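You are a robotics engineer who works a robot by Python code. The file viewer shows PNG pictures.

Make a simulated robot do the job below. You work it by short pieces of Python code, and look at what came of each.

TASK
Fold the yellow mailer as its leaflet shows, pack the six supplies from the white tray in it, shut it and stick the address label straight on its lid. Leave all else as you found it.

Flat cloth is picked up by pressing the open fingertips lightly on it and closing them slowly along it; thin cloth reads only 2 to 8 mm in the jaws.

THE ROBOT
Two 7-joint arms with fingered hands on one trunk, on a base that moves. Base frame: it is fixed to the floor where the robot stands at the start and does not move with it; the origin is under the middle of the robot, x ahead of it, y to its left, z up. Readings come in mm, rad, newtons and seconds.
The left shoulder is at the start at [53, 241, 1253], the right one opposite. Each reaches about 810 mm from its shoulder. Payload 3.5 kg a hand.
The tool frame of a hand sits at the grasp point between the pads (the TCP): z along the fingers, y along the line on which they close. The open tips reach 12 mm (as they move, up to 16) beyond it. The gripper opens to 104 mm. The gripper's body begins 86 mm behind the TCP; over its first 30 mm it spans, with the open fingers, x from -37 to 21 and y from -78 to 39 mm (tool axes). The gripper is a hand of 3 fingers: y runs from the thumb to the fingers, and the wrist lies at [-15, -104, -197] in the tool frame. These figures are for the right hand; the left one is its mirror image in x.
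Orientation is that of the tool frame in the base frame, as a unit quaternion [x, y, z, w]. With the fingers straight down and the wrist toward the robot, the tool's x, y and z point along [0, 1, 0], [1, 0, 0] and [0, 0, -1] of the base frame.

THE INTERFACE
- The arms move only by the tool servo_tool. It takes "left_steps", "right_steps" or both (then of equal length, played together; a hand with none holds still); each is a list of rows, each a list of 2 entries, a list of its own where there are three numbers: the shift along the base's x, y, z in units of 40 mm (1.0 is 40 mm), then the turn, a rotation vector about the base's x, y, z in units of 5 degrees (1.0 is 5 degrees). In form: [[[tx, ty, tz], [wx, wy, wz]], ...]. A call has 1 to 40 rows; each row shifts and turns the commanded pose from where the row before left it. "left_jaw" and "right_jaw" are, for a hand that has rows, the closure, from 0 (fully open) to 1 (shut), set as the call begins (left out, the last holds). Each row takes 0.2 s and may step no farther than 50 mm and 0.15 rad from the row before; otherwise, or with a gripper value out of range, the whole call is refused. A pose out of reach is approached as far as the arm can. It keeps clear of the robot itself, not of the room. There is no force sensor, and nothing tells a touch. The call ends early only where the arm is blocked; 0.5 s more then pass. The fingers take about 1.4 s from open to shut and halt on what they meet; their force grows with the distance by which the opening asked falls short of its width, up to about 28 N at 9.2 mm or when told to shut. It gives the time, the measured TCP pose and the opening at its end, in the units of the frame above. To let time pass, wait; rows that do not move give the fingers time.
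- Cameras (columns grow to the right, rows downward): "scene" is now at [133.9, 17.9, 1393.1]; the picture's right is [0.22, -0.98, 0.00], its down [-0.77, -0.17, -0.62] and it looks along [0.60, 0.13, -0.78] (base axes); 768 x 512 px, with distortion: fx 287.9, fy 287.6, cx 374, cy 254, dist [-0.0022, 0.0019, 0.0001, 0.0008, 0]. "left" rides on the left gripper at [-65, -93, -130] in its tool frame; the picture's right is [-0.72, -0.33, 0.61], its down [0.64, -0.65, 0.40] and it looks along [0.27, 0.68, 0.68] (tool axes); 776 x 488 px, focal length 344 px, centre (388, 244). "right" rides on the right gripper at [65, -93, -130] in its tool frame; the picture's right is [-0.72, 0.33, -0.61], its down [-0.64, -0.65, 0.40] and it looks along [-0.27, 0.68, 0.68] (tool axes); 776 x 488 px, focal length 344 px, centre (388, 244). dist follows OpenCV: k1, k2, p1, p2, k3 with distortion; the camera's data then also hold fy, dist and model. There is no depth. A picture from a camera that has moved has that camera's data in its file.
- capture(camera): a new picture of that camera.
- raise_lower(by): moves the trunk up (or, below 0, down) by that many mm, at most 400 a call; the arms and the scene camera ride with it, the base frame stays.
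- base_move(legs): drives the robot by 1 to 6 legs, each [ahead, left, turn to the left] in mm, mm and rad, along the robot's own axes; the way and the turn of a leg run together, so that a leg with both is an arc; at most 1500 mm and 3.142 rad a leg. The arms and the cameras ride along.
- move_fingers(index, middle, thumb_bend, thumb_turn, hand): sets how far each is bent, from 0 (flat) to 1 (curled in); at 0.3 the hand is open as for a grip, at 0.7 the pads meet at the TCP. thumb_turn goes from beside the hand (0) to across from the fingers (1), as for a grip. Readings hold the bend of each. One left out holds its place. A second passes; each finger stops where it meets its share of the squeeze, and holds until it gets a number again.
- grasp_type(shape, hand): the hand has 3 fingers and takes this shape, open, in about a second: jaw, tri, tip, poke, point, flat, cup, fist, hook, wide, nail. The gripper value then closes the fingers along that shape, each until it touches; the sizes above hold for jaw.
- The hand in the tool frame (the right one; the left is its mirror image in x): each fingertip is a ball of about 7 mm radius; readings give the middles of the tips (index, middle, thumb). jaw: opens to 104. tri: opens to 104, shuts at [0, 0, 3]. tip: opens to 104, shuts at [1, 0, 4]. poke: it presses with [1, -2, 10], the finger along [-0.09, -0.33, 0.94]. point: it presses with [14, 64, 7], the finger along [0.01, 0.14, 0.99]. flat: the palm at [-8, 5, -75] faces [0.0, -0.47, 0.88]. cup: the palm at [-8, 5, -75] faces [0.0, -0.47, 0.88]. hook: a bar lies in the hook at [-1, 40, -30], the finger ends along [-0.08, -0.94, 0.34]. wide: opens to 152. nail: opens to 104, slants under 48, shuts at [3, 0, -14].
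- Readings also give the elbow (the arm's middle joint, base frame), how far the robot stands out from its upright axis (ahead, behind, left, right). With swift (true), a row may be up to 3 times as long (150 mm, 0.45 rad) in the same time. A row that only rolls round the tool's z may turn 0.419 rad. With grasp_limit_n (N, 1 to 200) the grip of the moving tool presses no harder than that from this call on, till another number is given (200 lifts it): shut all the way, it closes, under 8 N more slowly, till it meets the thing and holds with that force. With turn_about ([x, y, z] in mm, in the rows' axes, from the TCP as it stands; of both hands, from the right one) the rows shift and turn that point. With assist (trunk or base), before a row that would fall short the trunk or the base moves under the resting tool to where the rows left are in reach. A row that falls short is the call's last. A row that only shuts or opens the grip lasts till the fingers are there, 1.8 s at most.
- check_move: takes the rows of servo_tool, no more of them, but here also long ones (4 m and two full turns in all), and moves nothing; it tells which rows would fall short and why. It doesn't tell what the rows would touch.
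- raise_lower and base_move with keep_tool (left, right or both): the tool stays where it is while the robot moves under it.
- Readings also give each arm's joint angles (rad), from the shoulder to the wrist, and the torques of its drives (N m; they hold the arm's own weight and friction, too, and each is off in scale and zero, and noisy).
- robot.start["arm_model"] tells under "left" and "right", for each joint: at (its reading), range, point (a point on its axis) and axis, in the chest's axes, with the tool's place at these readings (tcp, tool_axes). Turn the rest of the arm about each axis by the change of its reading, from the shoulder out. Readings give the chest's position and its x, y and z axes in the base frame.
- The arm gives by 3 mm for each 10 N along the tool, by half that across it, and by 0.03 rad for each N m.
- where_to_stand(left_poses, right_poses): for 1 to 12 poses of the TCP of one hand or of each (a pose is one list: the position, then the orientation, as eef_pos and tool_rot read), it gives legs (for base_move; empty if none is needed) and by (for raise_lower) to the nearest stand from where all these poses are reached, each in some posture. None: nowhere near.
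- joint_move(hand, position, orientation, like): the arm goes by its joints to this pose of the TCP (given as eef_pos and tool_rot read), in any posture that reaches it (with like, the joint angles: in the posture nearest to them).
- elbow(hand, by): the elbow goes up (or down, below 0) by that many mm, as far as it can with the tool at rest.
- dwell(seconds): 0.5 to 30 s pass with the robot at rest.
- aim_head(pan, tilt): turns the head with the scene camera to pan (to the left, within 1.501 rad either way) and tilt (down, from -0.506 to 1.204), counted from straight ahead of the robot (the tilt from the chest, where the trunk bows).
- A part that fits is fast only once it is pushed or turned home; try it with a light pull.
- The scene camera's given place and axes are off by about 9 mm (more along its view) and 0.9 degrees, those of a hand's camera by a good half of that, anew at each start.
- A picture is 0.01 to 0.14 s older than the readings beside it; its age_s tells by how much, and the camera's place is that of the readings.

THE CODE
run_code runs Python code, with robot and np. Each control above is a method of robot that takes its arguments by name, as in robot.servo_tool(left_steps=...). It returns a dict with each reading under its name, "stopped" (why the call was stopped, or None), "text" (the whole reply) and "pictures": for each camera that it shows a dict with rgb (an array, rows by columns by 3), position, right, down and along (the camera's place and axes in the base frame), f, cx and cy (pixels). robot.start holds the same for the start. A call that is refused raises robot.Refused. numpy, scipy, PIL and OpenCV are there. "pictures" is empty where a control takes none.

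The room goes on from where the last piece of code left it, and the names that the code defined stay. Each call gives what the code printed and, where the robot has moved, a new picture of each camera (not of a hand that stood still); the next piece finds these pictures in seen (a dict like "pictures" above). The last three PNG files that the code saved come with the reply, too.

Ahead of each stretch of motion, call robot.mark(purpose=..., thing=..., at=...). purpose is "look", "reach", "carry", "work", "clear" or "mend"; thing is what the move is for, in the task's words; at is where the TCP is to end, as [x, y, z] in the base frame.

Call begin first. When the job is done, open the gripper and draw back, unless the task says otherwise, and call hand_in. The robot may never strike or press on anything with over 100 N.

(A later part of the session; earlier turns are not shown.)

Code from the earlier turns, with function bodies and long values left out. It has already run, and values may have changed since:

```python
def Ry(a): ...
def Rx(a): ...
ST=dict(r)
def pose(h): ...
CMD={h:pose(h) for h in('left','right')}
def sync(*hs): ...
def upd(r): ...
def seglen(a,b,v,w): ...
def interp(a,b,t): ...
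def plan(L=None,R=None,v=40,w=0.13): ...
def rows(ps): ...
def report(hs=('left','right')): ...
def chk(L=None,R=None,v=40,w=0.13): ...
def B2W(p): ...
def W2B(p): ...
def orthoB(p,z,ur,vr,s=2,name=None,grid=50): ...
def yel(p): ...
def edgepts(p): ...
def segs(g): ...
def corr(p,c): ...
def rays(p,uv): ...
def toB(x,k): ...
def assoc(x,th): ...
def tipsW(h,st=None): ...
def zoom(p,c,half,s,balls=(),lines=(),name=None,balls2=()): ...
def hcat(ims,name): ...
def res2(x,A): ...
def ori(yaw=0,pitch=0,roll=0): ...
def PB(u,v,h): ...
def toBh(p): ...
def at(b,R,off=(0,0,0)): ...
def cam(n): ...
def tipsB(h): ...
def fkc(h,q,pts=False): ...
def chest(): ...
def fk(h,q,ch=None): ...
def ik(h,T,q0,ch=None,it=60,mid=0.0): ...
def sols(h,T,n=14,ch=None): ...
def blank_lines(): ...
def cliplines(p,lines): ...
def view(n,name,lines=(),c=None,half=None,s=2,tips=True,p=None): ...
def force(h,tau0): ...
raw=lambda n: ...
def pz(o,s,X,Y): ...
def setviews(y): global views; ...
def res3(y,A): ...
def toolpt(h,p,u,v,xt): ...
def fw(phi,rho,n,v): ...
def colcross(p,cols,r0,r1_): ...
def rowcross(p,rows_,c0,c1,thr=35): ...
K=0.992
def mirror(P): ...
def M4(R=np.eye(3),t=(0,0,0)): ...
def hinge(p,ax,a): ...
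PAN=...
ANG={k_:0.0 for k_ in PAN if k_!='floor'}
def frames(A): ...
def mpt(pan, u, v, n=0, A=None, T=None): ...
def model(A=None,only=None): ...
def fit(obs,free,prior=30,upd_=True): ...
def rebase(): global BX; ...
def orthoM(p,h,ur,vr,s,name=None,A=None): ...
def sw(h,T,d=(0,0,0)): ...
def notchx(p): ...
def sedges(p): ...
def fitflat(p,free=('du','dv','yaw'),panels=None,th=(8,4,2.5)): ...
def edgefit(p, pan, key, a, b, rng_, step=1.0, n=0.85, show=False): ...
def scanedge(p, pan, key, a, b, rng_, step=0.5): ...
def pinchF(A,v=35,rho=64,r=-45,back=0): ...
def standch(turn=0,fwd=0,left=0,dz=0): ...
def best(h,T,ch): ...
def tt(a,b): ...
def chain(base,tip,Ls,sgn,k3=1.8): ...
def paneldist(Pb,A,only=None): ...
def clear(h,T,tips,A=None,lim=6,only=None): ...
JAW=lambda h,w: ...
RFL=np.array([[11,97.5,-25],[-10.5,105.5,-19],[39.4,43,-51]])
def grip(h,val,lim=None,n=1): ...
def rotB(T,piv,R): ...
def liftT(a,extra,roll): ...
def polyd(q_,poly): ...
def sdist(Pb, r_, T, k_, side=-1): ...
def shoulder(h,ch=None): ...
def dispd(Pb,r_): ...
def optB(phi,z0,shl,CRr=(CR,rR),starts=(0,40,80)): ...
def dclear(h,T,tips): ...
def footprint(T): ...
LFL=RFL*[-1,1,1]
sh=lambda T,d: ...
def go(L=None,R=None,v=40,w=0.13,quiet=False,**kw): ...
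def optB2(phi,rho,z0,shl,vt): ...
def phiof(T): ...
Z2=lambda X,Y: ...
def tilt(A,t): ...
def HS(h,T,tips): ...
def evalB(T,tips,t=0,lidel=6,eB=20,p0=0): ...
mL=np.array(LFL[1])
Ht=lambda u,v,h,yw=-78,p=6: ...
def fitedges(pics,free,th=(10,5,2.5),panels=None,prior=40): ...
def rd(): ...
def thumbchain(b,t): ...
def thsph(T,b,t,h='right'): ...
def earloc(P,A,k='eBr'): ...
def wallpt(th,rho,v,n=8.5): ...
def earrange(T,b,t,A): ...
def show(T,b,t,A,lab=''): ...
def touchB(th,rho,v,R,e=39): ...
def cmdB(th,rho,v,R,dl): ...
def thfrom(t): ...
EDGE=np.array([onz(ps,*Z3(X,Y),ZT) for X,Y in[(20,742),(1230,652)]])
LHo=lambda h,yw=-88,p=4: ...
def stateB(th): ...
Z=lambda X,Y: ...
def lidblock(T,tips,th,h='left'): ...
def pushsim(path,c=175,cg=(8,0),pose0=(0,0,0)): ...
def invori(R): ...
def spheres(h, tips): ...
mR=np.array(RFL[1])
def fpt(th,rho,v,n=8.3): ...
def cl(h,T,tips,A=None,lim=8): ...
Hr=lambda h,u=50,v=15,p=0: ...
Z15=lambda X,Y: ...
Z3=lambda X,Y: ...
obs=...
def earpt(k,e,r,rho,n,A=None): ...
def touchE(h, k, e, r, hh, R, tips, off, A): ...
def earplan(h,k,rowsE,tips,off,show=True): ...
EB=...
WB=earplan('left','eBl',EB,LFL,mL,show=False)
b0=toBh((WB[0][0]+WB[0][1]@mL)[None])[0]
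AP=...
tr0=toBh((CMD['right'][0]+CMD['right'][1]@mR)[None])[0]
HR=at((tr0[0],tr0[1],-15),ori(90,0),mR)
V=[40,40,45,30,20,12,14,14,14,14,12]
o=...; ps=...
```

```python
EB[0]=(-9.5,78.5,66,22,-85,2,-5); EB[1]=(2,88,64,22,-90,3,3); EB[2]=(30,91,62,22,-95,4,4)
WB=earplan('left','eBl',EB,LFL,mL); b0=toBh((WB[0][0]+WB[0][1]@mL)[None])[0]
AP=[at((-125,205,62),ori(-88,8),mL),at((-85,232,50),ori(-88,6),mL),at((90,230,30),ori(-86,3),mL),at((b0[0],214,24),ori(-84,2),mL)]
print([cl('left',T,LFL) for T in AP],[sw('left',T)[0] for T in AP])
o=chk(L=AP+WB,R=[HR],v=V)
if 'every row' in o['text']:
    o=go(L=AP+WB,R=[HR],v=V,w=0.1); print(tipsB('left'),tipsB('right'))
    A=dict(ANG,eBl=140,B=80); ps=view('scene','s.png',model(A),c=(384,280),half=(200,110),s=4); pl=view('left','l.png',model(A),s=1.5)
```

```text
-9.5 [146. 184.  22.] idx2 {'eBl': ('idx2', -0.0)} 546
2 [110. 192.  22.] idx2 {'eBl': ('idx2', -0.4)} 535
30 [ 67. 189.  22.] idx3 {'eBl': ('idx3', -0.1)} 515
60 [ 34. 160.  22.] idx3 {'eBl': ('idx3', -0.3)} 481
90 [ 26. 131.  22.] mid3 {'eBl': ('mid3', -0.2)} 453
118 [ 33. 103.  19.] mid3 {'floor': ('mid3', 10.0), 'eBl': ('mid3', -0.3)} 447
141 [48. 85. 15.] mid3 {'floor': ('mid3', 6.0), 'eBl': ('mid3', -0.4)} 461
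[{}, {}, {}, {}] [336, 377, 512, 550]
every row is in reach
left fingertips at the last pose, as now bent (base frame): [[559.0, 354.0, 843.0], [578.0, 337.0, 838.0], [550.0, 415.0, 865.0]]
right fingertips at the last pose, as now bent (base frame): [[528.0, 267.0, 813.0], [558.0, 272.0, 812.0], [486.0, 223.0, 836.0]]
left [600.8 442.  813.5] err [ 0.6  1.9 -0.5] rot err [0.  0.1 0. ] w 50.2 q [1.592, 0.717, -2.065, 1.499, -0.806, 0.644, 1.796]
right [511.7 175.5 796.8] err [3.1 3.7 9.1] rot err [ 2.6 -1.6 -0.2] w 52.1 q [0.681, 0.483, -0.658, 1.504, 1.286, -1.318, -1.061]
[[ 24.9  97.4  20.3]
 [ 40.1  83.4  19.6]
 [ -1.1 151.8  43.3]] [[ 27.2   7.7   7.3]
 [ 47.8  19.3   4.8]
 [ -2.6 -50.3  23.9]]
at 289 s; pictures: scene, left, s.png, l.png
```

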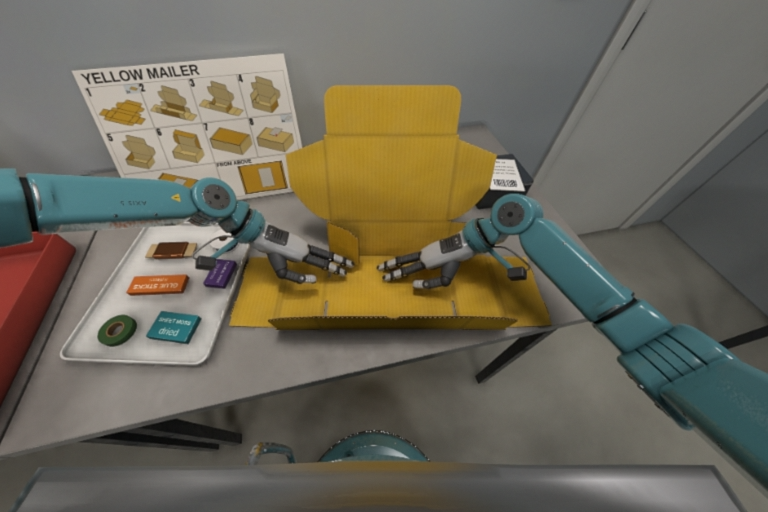

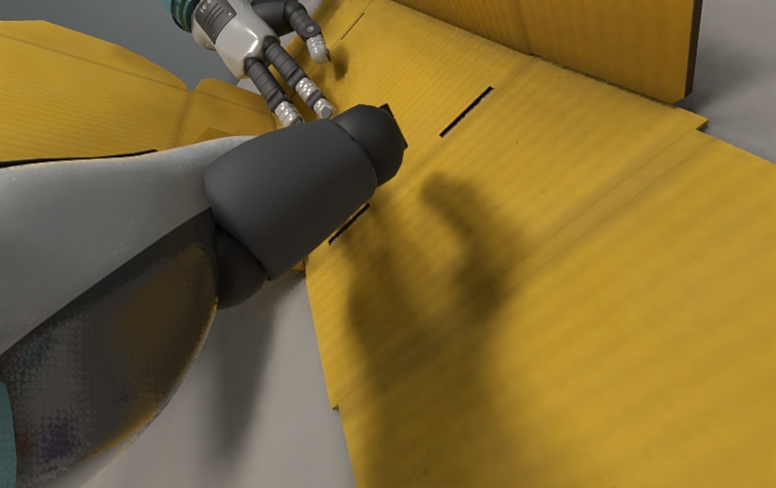

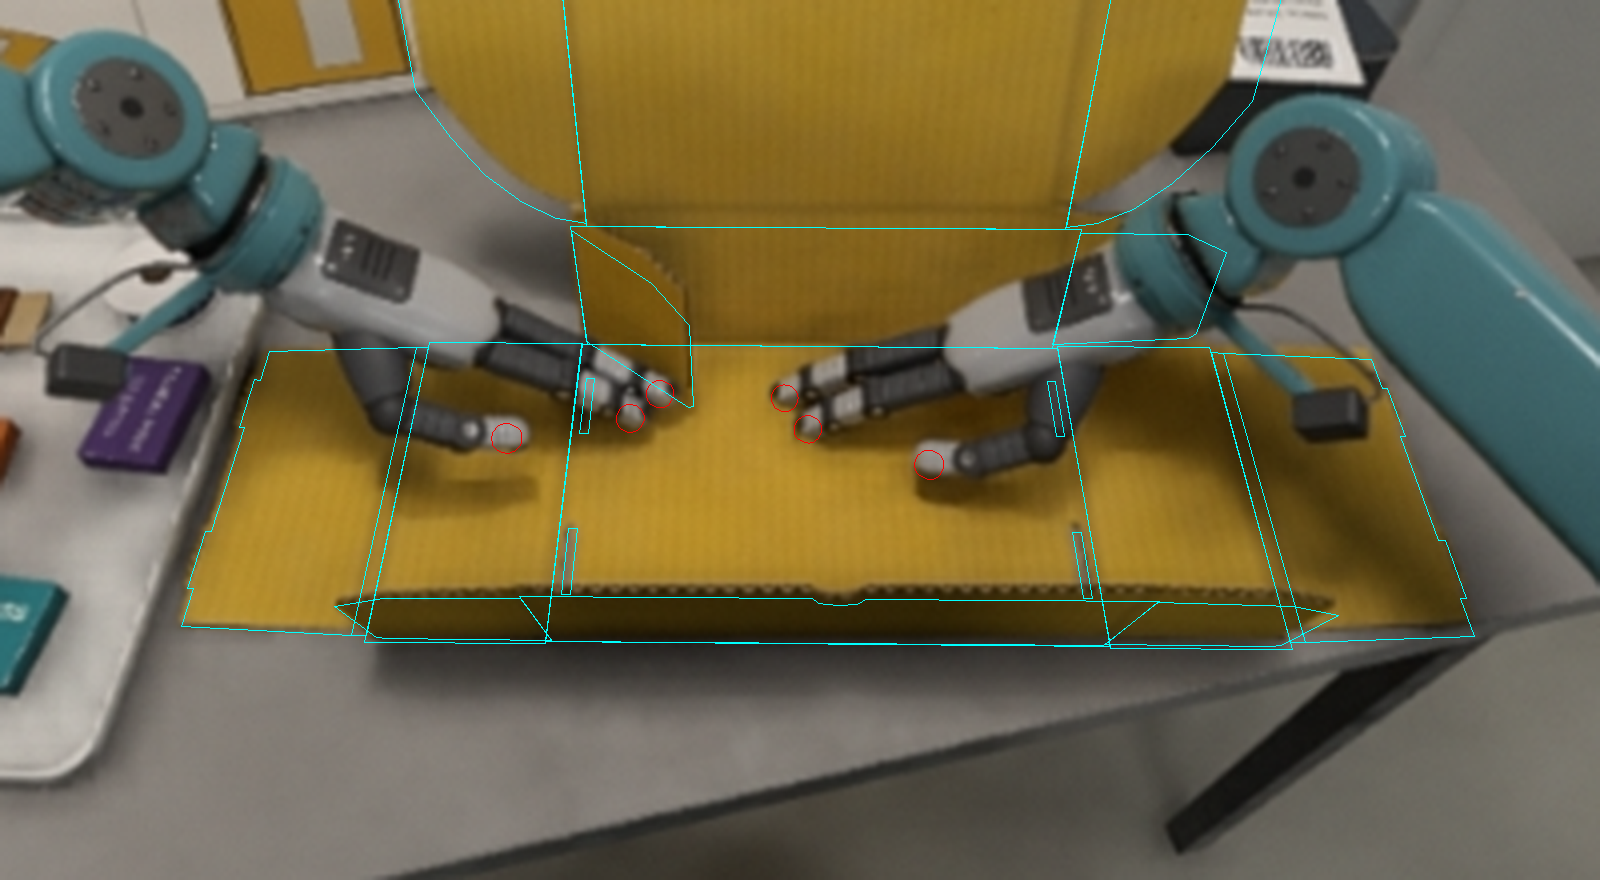

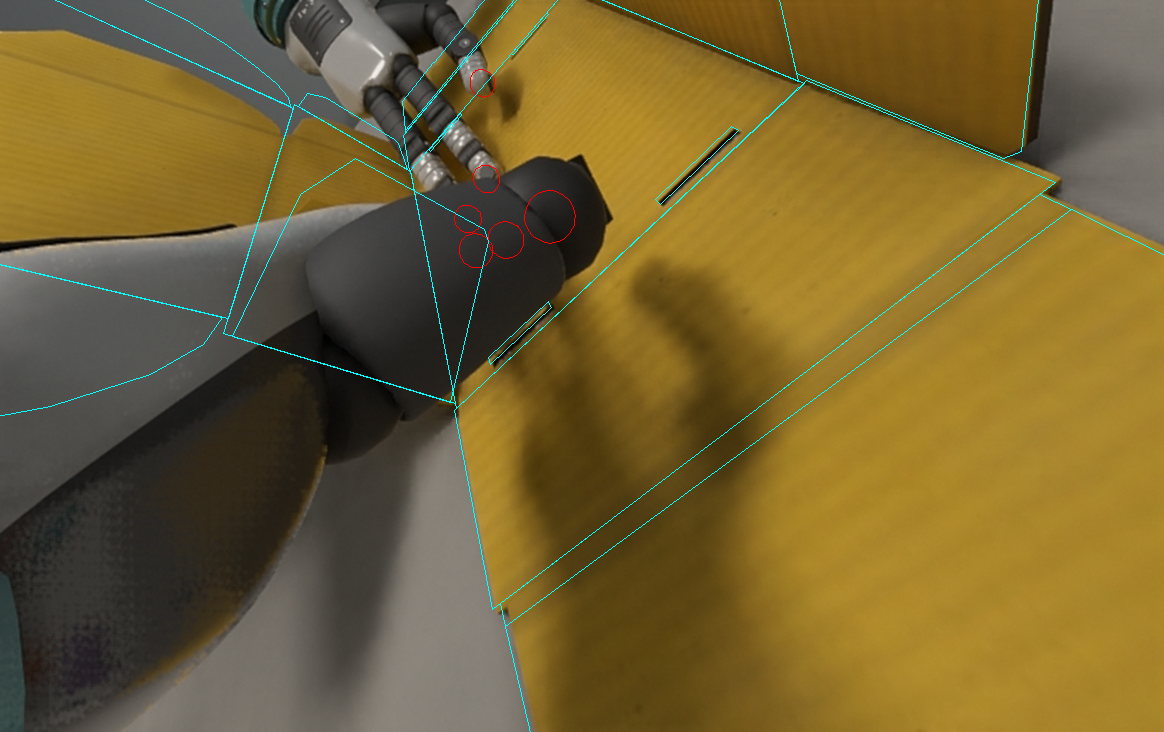

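```python
upd(robot.dwell(seconds=10))
UB=earplan('left','eBl',[(118,74,58,22,-90,2,1),(95,77,58,24,-92,3,-1),(70,78,58,26,-92,4,-6)],LFL,mL,show=False)
robot.mark(purpose='clear',thing='yellow mailer: let the left back ear spring back',at=[float(x) for x in UB[-1][0]])
o=go(L=UB,v=9,w=0.1); print(tipsB('left'),tipsB('right'))
A=dict(ANG,eBl=80,B=76); ps=view('scene','s.png',model(A),c=(384,280),half=(200,110),s=4); pl=view('left','l.png',model(A),s=1.5)
EF=[(0,81,64,22,-82,3,-6),(4,92,62,22,-82,3,3),(30,91,60,22,-84,3,4),(60,91,58,22,-86,3,4),(90,90,58,22,-88,3,4),(118,85,58,22,-90,2,4),(141,77,58,21,-90,2,4)]
ANG.update(eBl=80,B=76); WF=earplan('left','eFl',EF,LFL,mL)
```

```text
left [620.9 510.7 821.6] err [ 1.4 -0.6  0.2] rot err [-0.2  0.2 -0.1] w 50.7 q [1.545, 0.874, -1.984, 1.429, -0.728, 0.831, 1.56]
[[ 19.2 170.   31.3]
 [ 40.8 159.1  26.8]
 [ -6.2 227.2  51.8]] [[ 25.6   7.5   7. ]
 [ 49.   19.1   6.3]
 [ -0.8 -51.4  24.8]]
0 [-104.  191.   22.] mid2 {'eFl': ('mid2', -0.1)} 333
4 [-84. 189.  22.] mid3 {'eFl': ('mid3', -0.1)} 347
30 [-57. 181.  22.] mid3 {'eFl': ('mid3', -0.1)} 370
60 [-36. 159.  22.] mid3 {'eFl': ('mid3', -0.1)} 388
90 [-26. 131.  22.] mid3 {'eFl': ('mid3', -0.1)} 395
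118 [-32. 105.  22.] idx3 {'eFl': ('idx3', -0.4)} 390
141 [-41.  92.  21.] idx3 {'eFl': ('idx3', -0.2)} 381
at 304 s; pictures: scene, left, s.png, l.png
```

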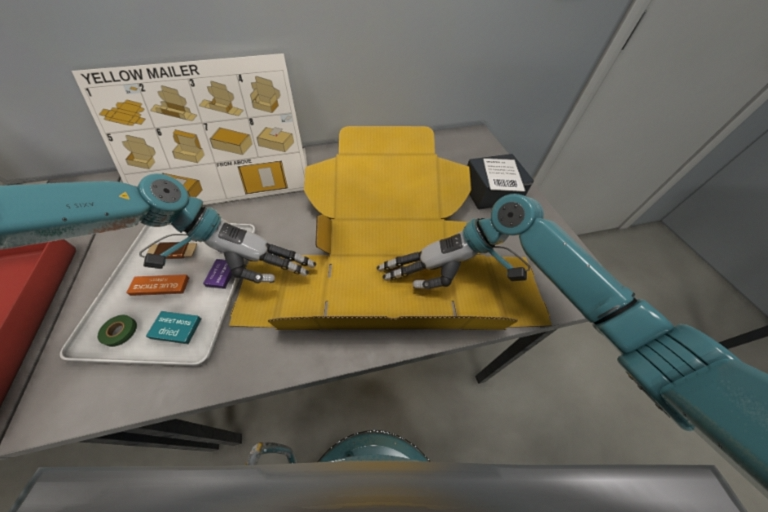

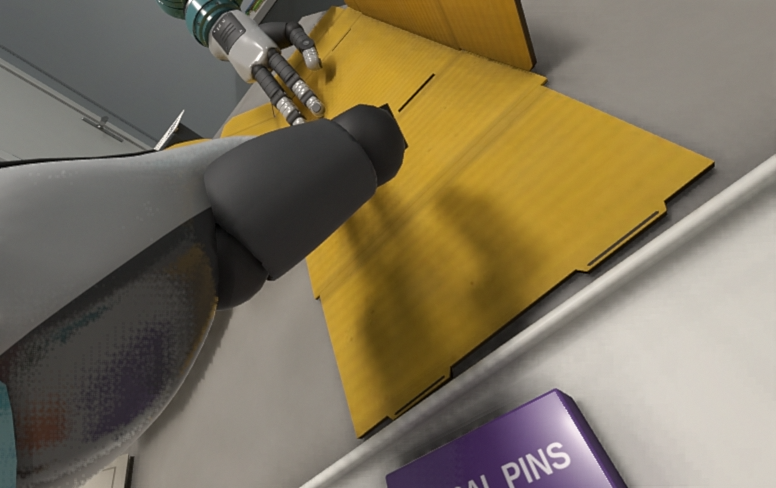

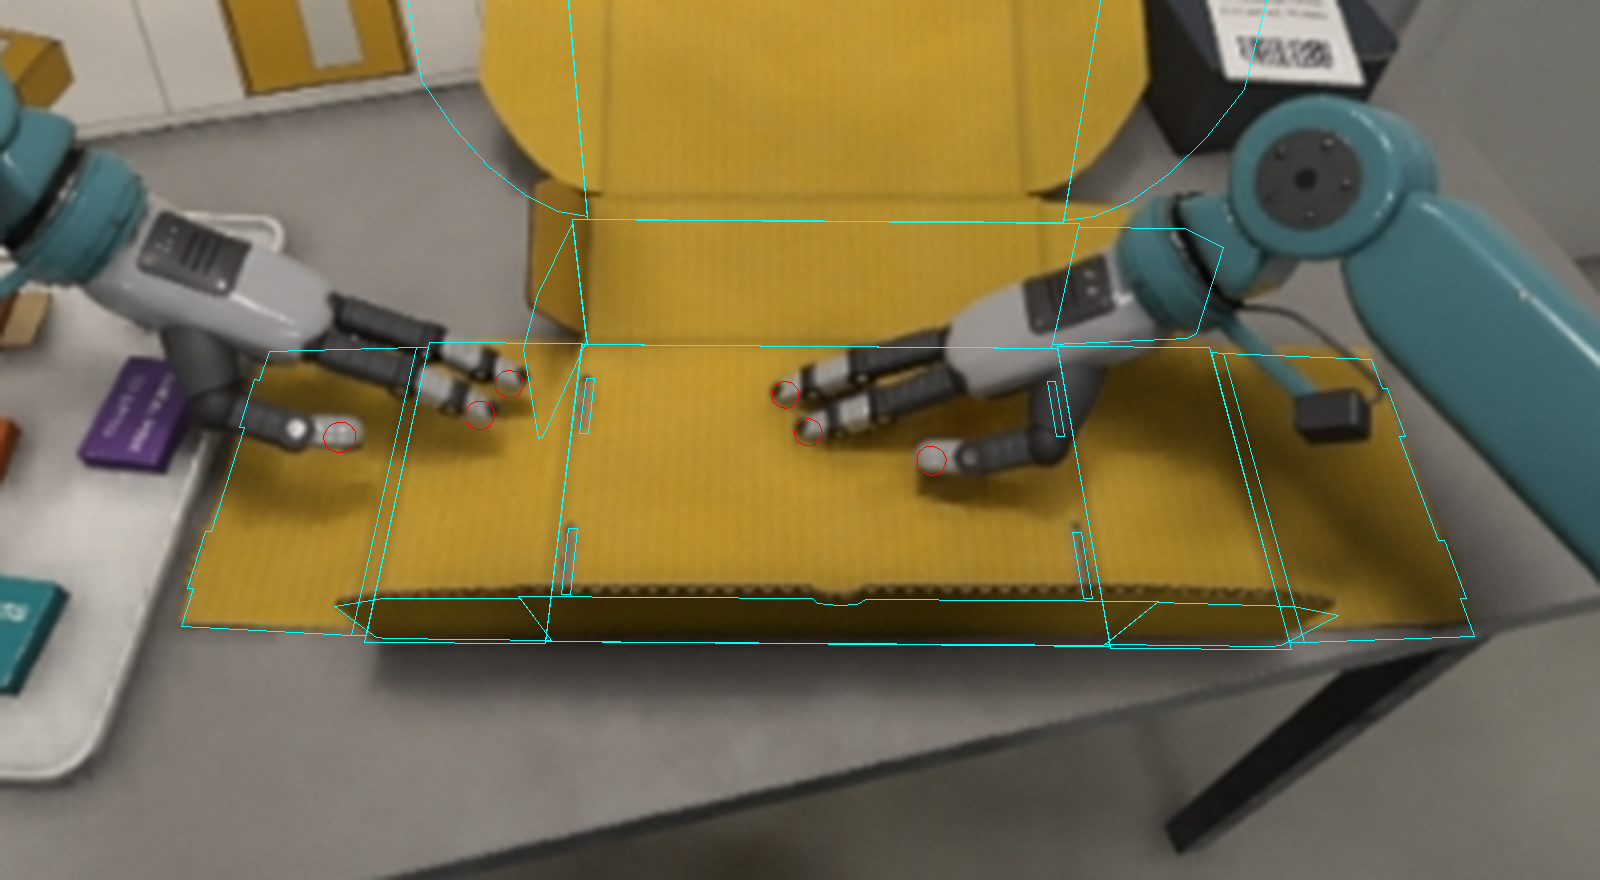

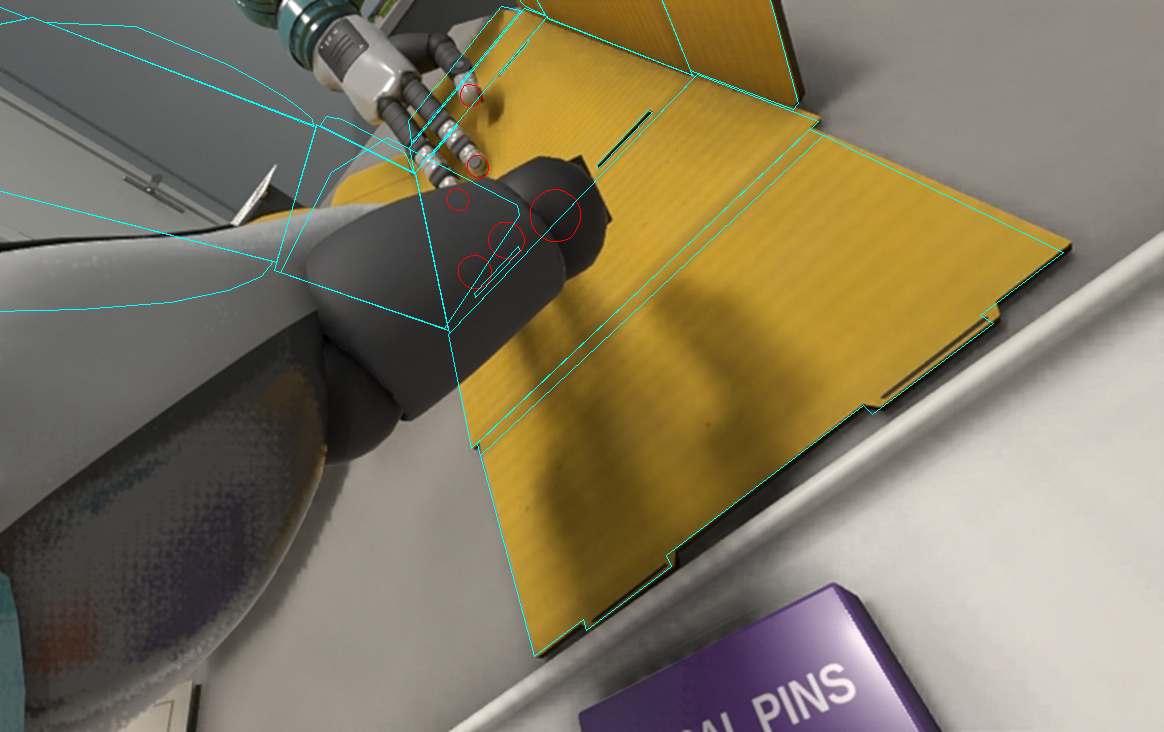

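```python
ps=cam('scene'); zoom(ps,(384,220),(150,110),5,[],[],'s.png'); pr=cam('right'); zoom(pr,(388,244),(388,244),2,[],[],'r.png')
```

```text
at 304 s; pictures: s.png, r.png
```

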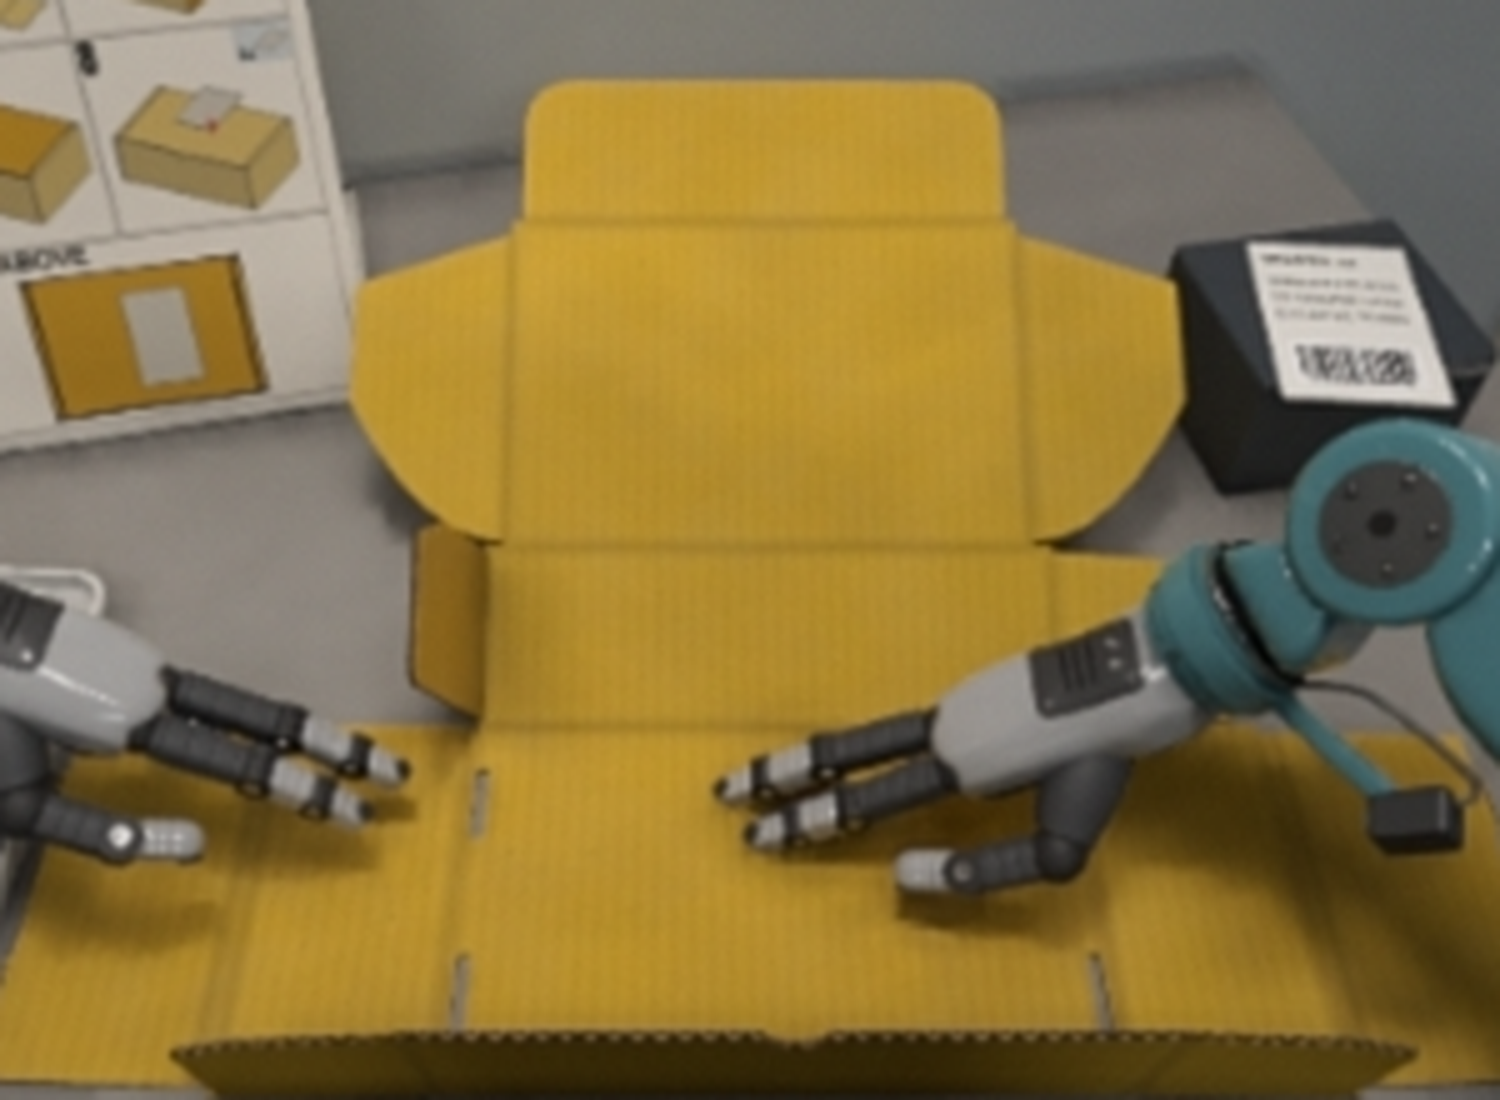

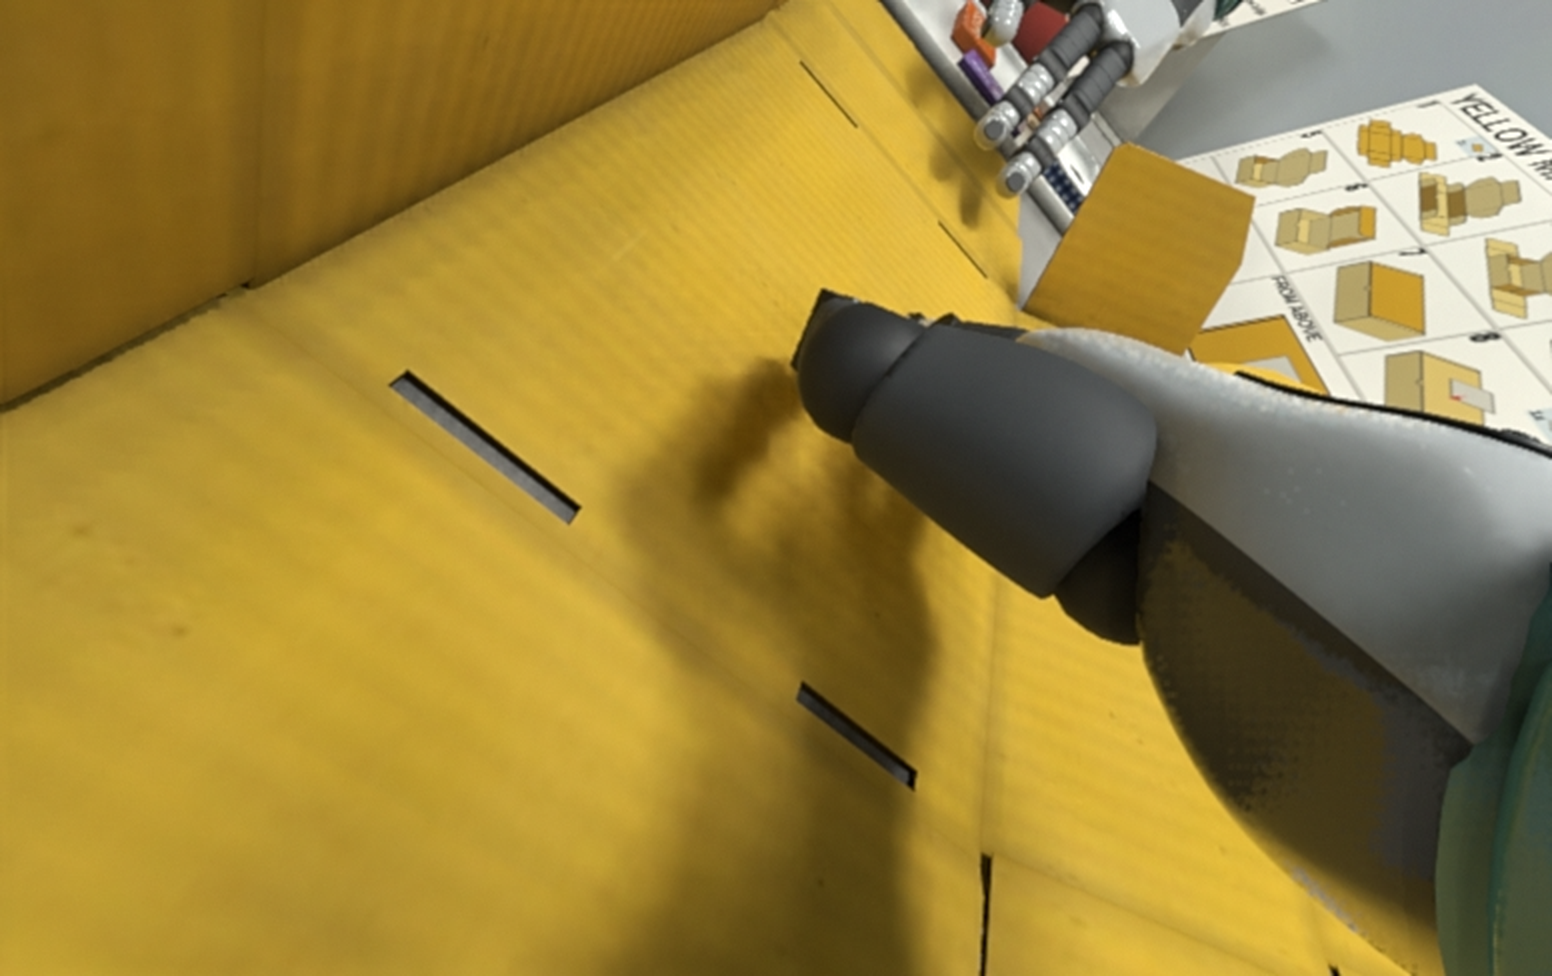

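```python
Z5=lambda X,Y:np.array(pz((234,110),5,X,Y))
obs=[(ps,Z5(357,287),('Wl',300,193.5)),(ps,Z5(1175,287),('Wr',300,-193.5)),(ps,Z5(511,222),('lid',332,120)),(ps,Z5(1016,221),('lid',332,-120)),(ps,Z5(500,542),('lid',168,120)),(ps,Z5(1037,543),('lid',168,-120)),(ps,Z5(565,80),('tuck',409,96)),(ps,Z5(962,79),('tuck',409,-96)),
(ps,Z5(409,682),('eBl',91,208)),(ps,Z5(418,533),('eBl',149,208)),(ps,Z5(170,1053),('eFl',-149,208)),(ps,Z5(1418,1052),('eFr',-149,-208)),(ps,Z5(482,770),('floor',62,124)),(ps,Z5(463,954),('floor',-27.5,124)),(ps,Z5(1096,953),('floor',-27.5,-124)),
(pr,Z2(1121,143),('eBl',89,207)),(pr,Z2(1254,198),('eBl',149,208)),(pr,Z2(1240,268),('eBl',162,184)),(pr,Z2(399,378),('floor',-62,-124)),(pr,Z2(575,516),('floor',-27.5,-124)),(pr,Z2(914,780),('floor',62,-124))]
ANG.update(B=40,lid=-10,eBl=80); fit(obs,['du','dv','yaw','B','lid','F','eBl','tuck'],prior=30)
```

```text
{'du': 1.0, 'dv': 1.9, 'yaw': 0.5, 'B': 24.9, 'lid': -1.0, 'F': 83.4, 'eBl': 77.5, 'tuck': 0.9} res [0.4 0.9 0.2 0.6 1.7 1.7 0.3 0.5 1.  1.6 0.8 0.6 0.8 1.6 1.8 1.3 1.3 2.7 0.5 0.6 0.8]
at 304 s; pictures: none, as the robot has not moved
```

```python
rebase(); tr0=toBh((CMD['right'][0]+CMD['right'][1]@mR)[None])[0]; print(tr0,toBh(EDGE).round())
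RR=[at((tr0[0]-39,tr0[1]-2,-15),ori(90,0),mR),at((tr0[0]-37,tr0[1]-2,22),ori(90,2),mR),at((5,-120,45),ori(88,6),mR),at((5,-235,50),ori(84,12),mR)]
LL=[at((-5,165,40),ori(-90,2),mL),at((-18,150,48),ori(-90,1),mL),at((-20,60,45),ori(-90,0),mL),at((-20,-22,24),ori(-90,0),mL)]
A=dict(ANG,du=-35)
for T,U in zip(LL,RR): print(cl('left',T,LFL,A,12),cl('right',U,RFL,A,12))
o=chk(L=LL,R=RR,v=[10,18,40,40])
robot.mark(purpose='work',thing='yellow mailer: draw it toward the table edge',at=[float(x) for x in RR[0][0]])
if 'every row' in o['text']:
    o=go(L=LL,R=RR,v=[10,18,40,40]); ANG.update(du=-35)
    ps=view('scene','s.png',model(),c=(384,260),half=(200,140),s=4)
```

```text
{'o': array([506.06, 273.18,   0.  ]), 'a': np.float64(-18.098262292580408)}
[ 45.25   9.84 -15.  ] [[-216.  327.    0.]
 [ -67. -347.    0.]]
{} {'floor': ('mid2', -8.1), 'table': ('mid3', -22.3)}
{} {}
{} {}
{} {}
every row is in reach
left fingertips at the last pose, as now bent (base frame): [[463.0, 275.0, 851.0], [482.0, 258.0, 846.0], [453.0, 335.0, 876.0]]
right fingertips at the last pose, as now bent (base frame): [[413.0, 49.0, 878.0], [439.0, 51.0, 879.0], [365.0, 5.0, 887.0]]
left [504.4 365.  826.1] err [ 1.4  3.  -0.6] rot err [-0.1  0.4 -0.1] w 50.5 q [1.792, 0.476, -2.314, 1.822, -1.143, 0.271, 2.447]
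right [387.  -39.4 829.7] err [-0.7 -1.4 -1.5] rot err [-0.3  0.3 -0. ] w 50.8 q [0.375, 0.953, -0.237, 1.4, 1.824, -1.466, -1.538]
at 308 s; pictures: scene, right, left, s.png
```

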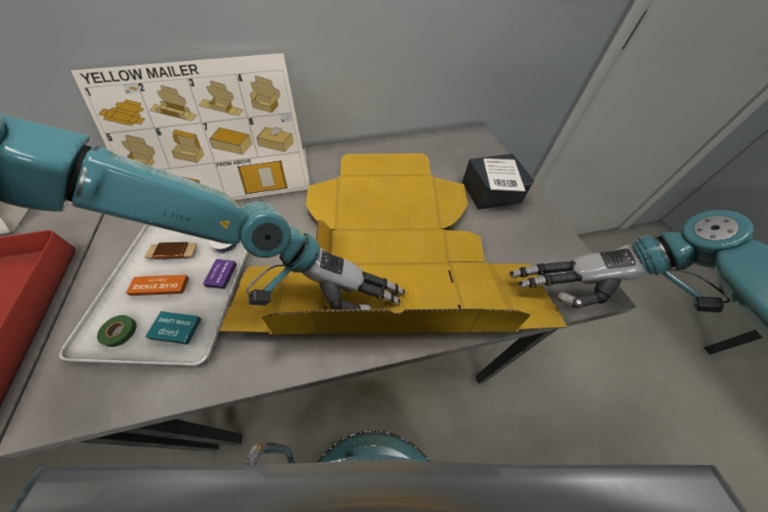

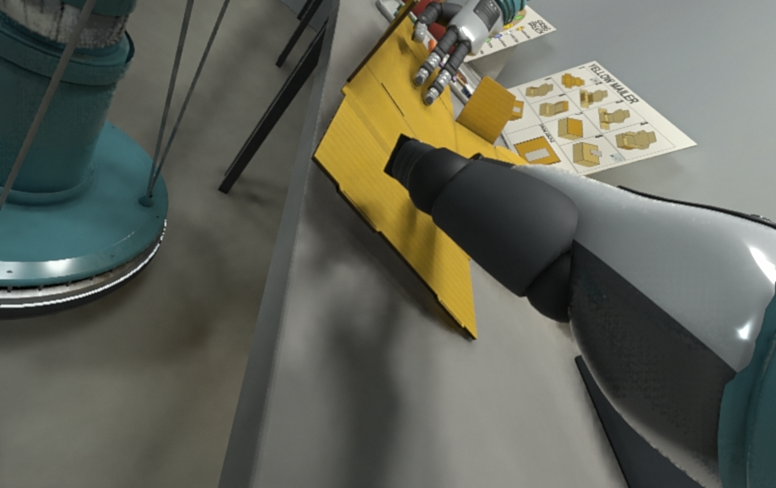

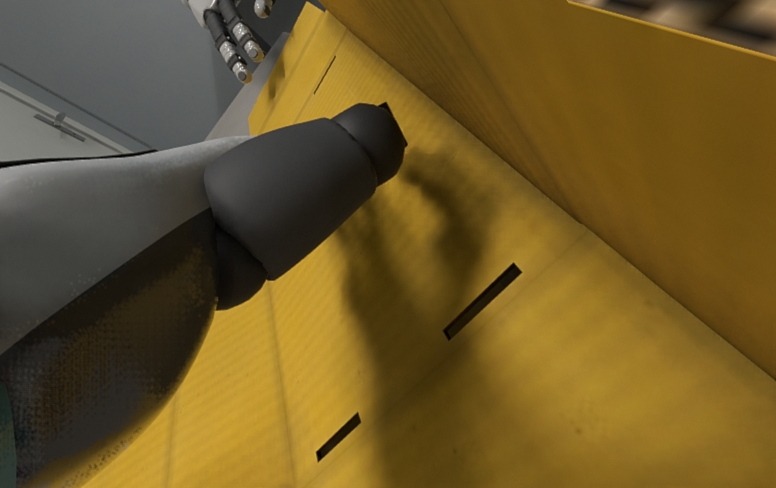

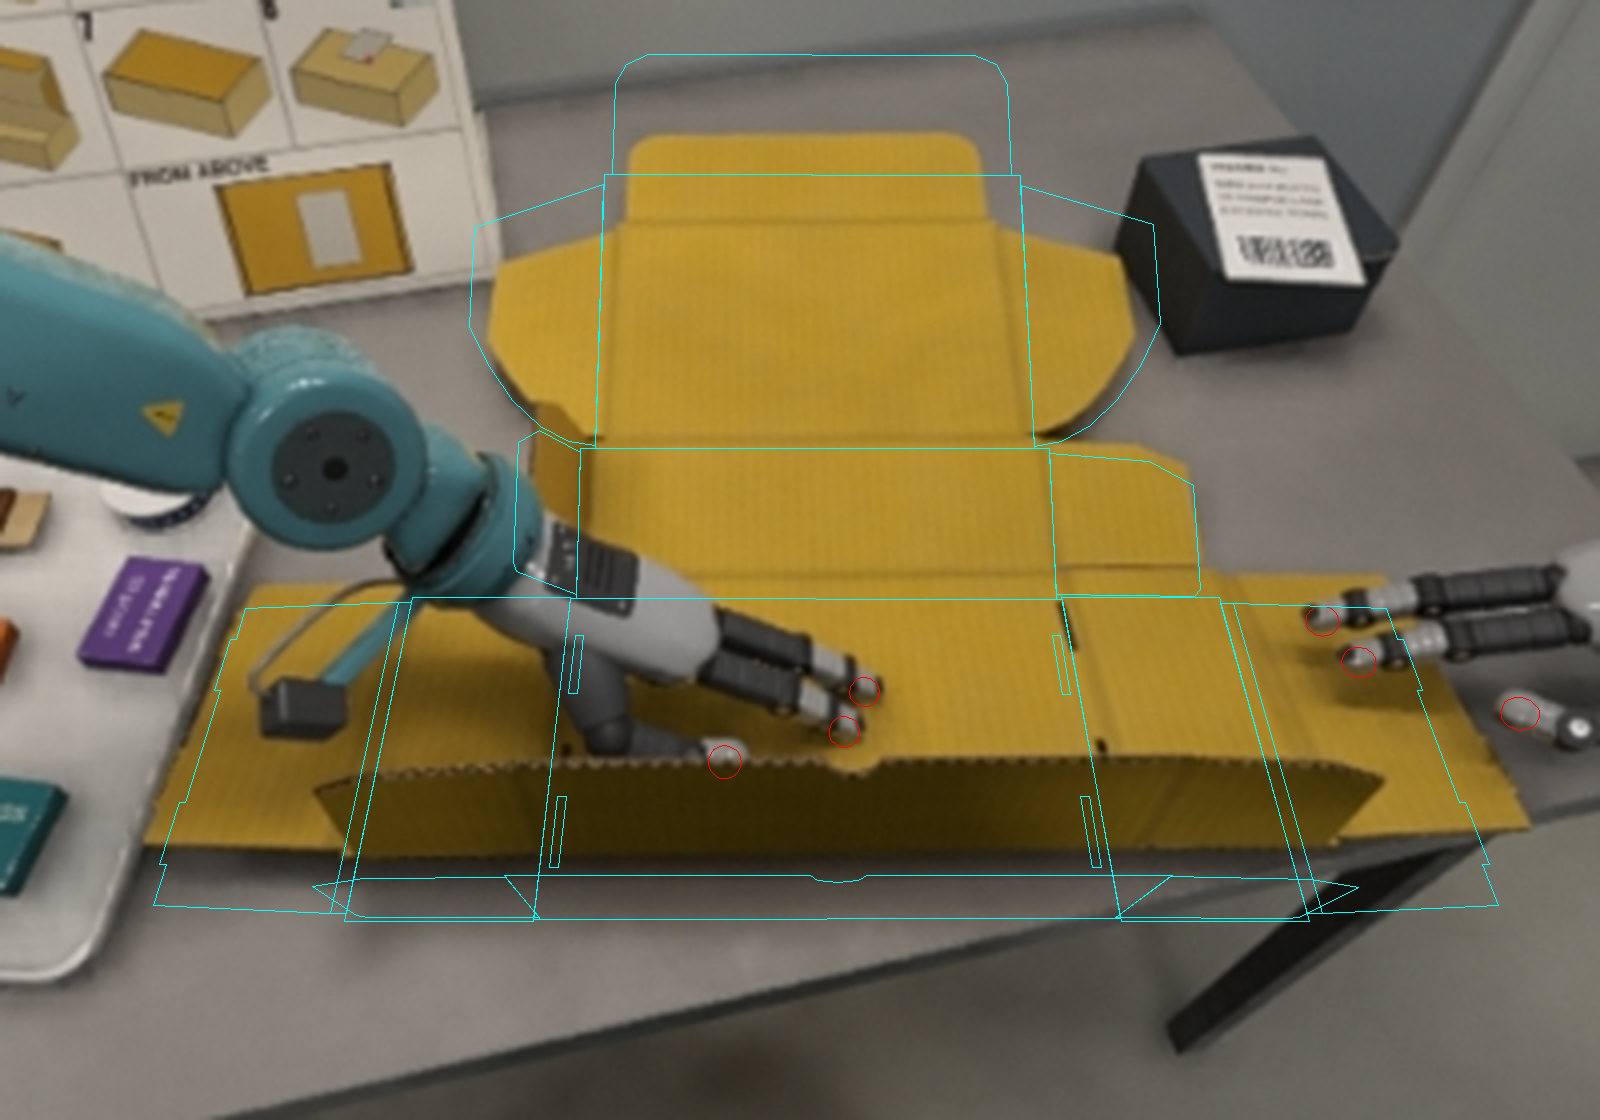

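```python
import inspect
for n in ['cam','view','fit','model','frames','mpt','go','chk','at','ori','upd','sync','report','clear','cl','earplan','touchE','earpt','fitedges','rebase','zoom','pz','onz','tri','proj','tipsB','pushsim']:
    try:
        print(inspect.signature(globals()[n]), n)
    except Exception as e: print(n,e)
print(ANG)
ps=cam('scene'); pl=cam('left'); pr=cam('right')
from PIL import Image
Image.fromarray(ps['rgb']).resize((1536,1024),Image.LANCZOS).save('s.png')
Image.fromarray(pl['rgb']).resize((1552,976),Image.LANCZOS).save('l.png')
Image.fromarray(pr['rgb']).resize((1552,976),Image.LANCZOS).save('r.png')
report()
```

```text
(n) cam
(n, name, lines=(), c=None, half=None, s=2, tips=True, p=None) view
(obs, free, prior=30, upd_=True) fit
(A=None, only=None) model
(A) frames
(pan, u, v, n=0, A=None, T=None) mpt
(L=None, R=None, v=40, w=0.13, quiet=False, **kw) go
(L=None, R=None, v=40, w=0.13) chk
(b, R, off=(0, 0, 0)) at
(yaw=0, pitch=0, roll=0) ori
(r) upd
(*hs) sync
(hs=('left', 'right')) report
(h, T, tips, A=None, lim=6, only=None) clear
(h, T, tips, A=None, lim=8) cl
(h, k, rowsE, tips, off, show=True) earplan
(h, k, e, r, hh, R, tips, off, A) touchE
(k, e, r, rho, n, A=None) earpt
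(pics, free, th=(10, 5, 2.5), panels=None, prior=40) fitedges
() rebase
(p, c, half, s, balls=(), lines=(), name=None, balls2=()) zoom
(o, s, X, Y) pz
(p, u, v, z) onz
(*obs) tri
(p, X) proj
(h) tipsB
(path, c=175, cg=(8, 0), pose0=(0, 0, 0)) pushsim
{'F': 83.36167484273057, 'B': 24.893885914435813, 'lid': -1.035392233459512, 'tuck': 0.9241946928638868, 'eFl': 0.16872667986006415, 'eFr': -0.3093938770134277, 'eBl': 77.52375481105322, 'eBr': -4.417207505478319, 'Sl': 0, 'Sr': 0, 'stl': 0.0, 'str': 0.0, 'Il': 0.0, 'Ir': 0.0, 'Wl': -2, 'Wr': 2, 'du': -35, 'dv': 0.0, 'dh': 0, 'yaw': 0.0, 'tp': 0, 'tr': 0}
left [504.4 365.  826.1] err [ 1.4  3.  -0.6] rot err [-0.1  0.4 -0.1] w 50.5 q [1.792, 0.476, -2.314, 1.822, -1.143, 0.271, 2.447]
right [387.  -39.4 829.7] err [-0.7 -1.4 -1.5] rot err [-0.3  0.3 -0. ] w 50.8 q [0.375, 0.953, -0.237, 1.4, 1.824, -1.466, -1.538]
at 308 s; pictures: s.png, l.png, r.png
```

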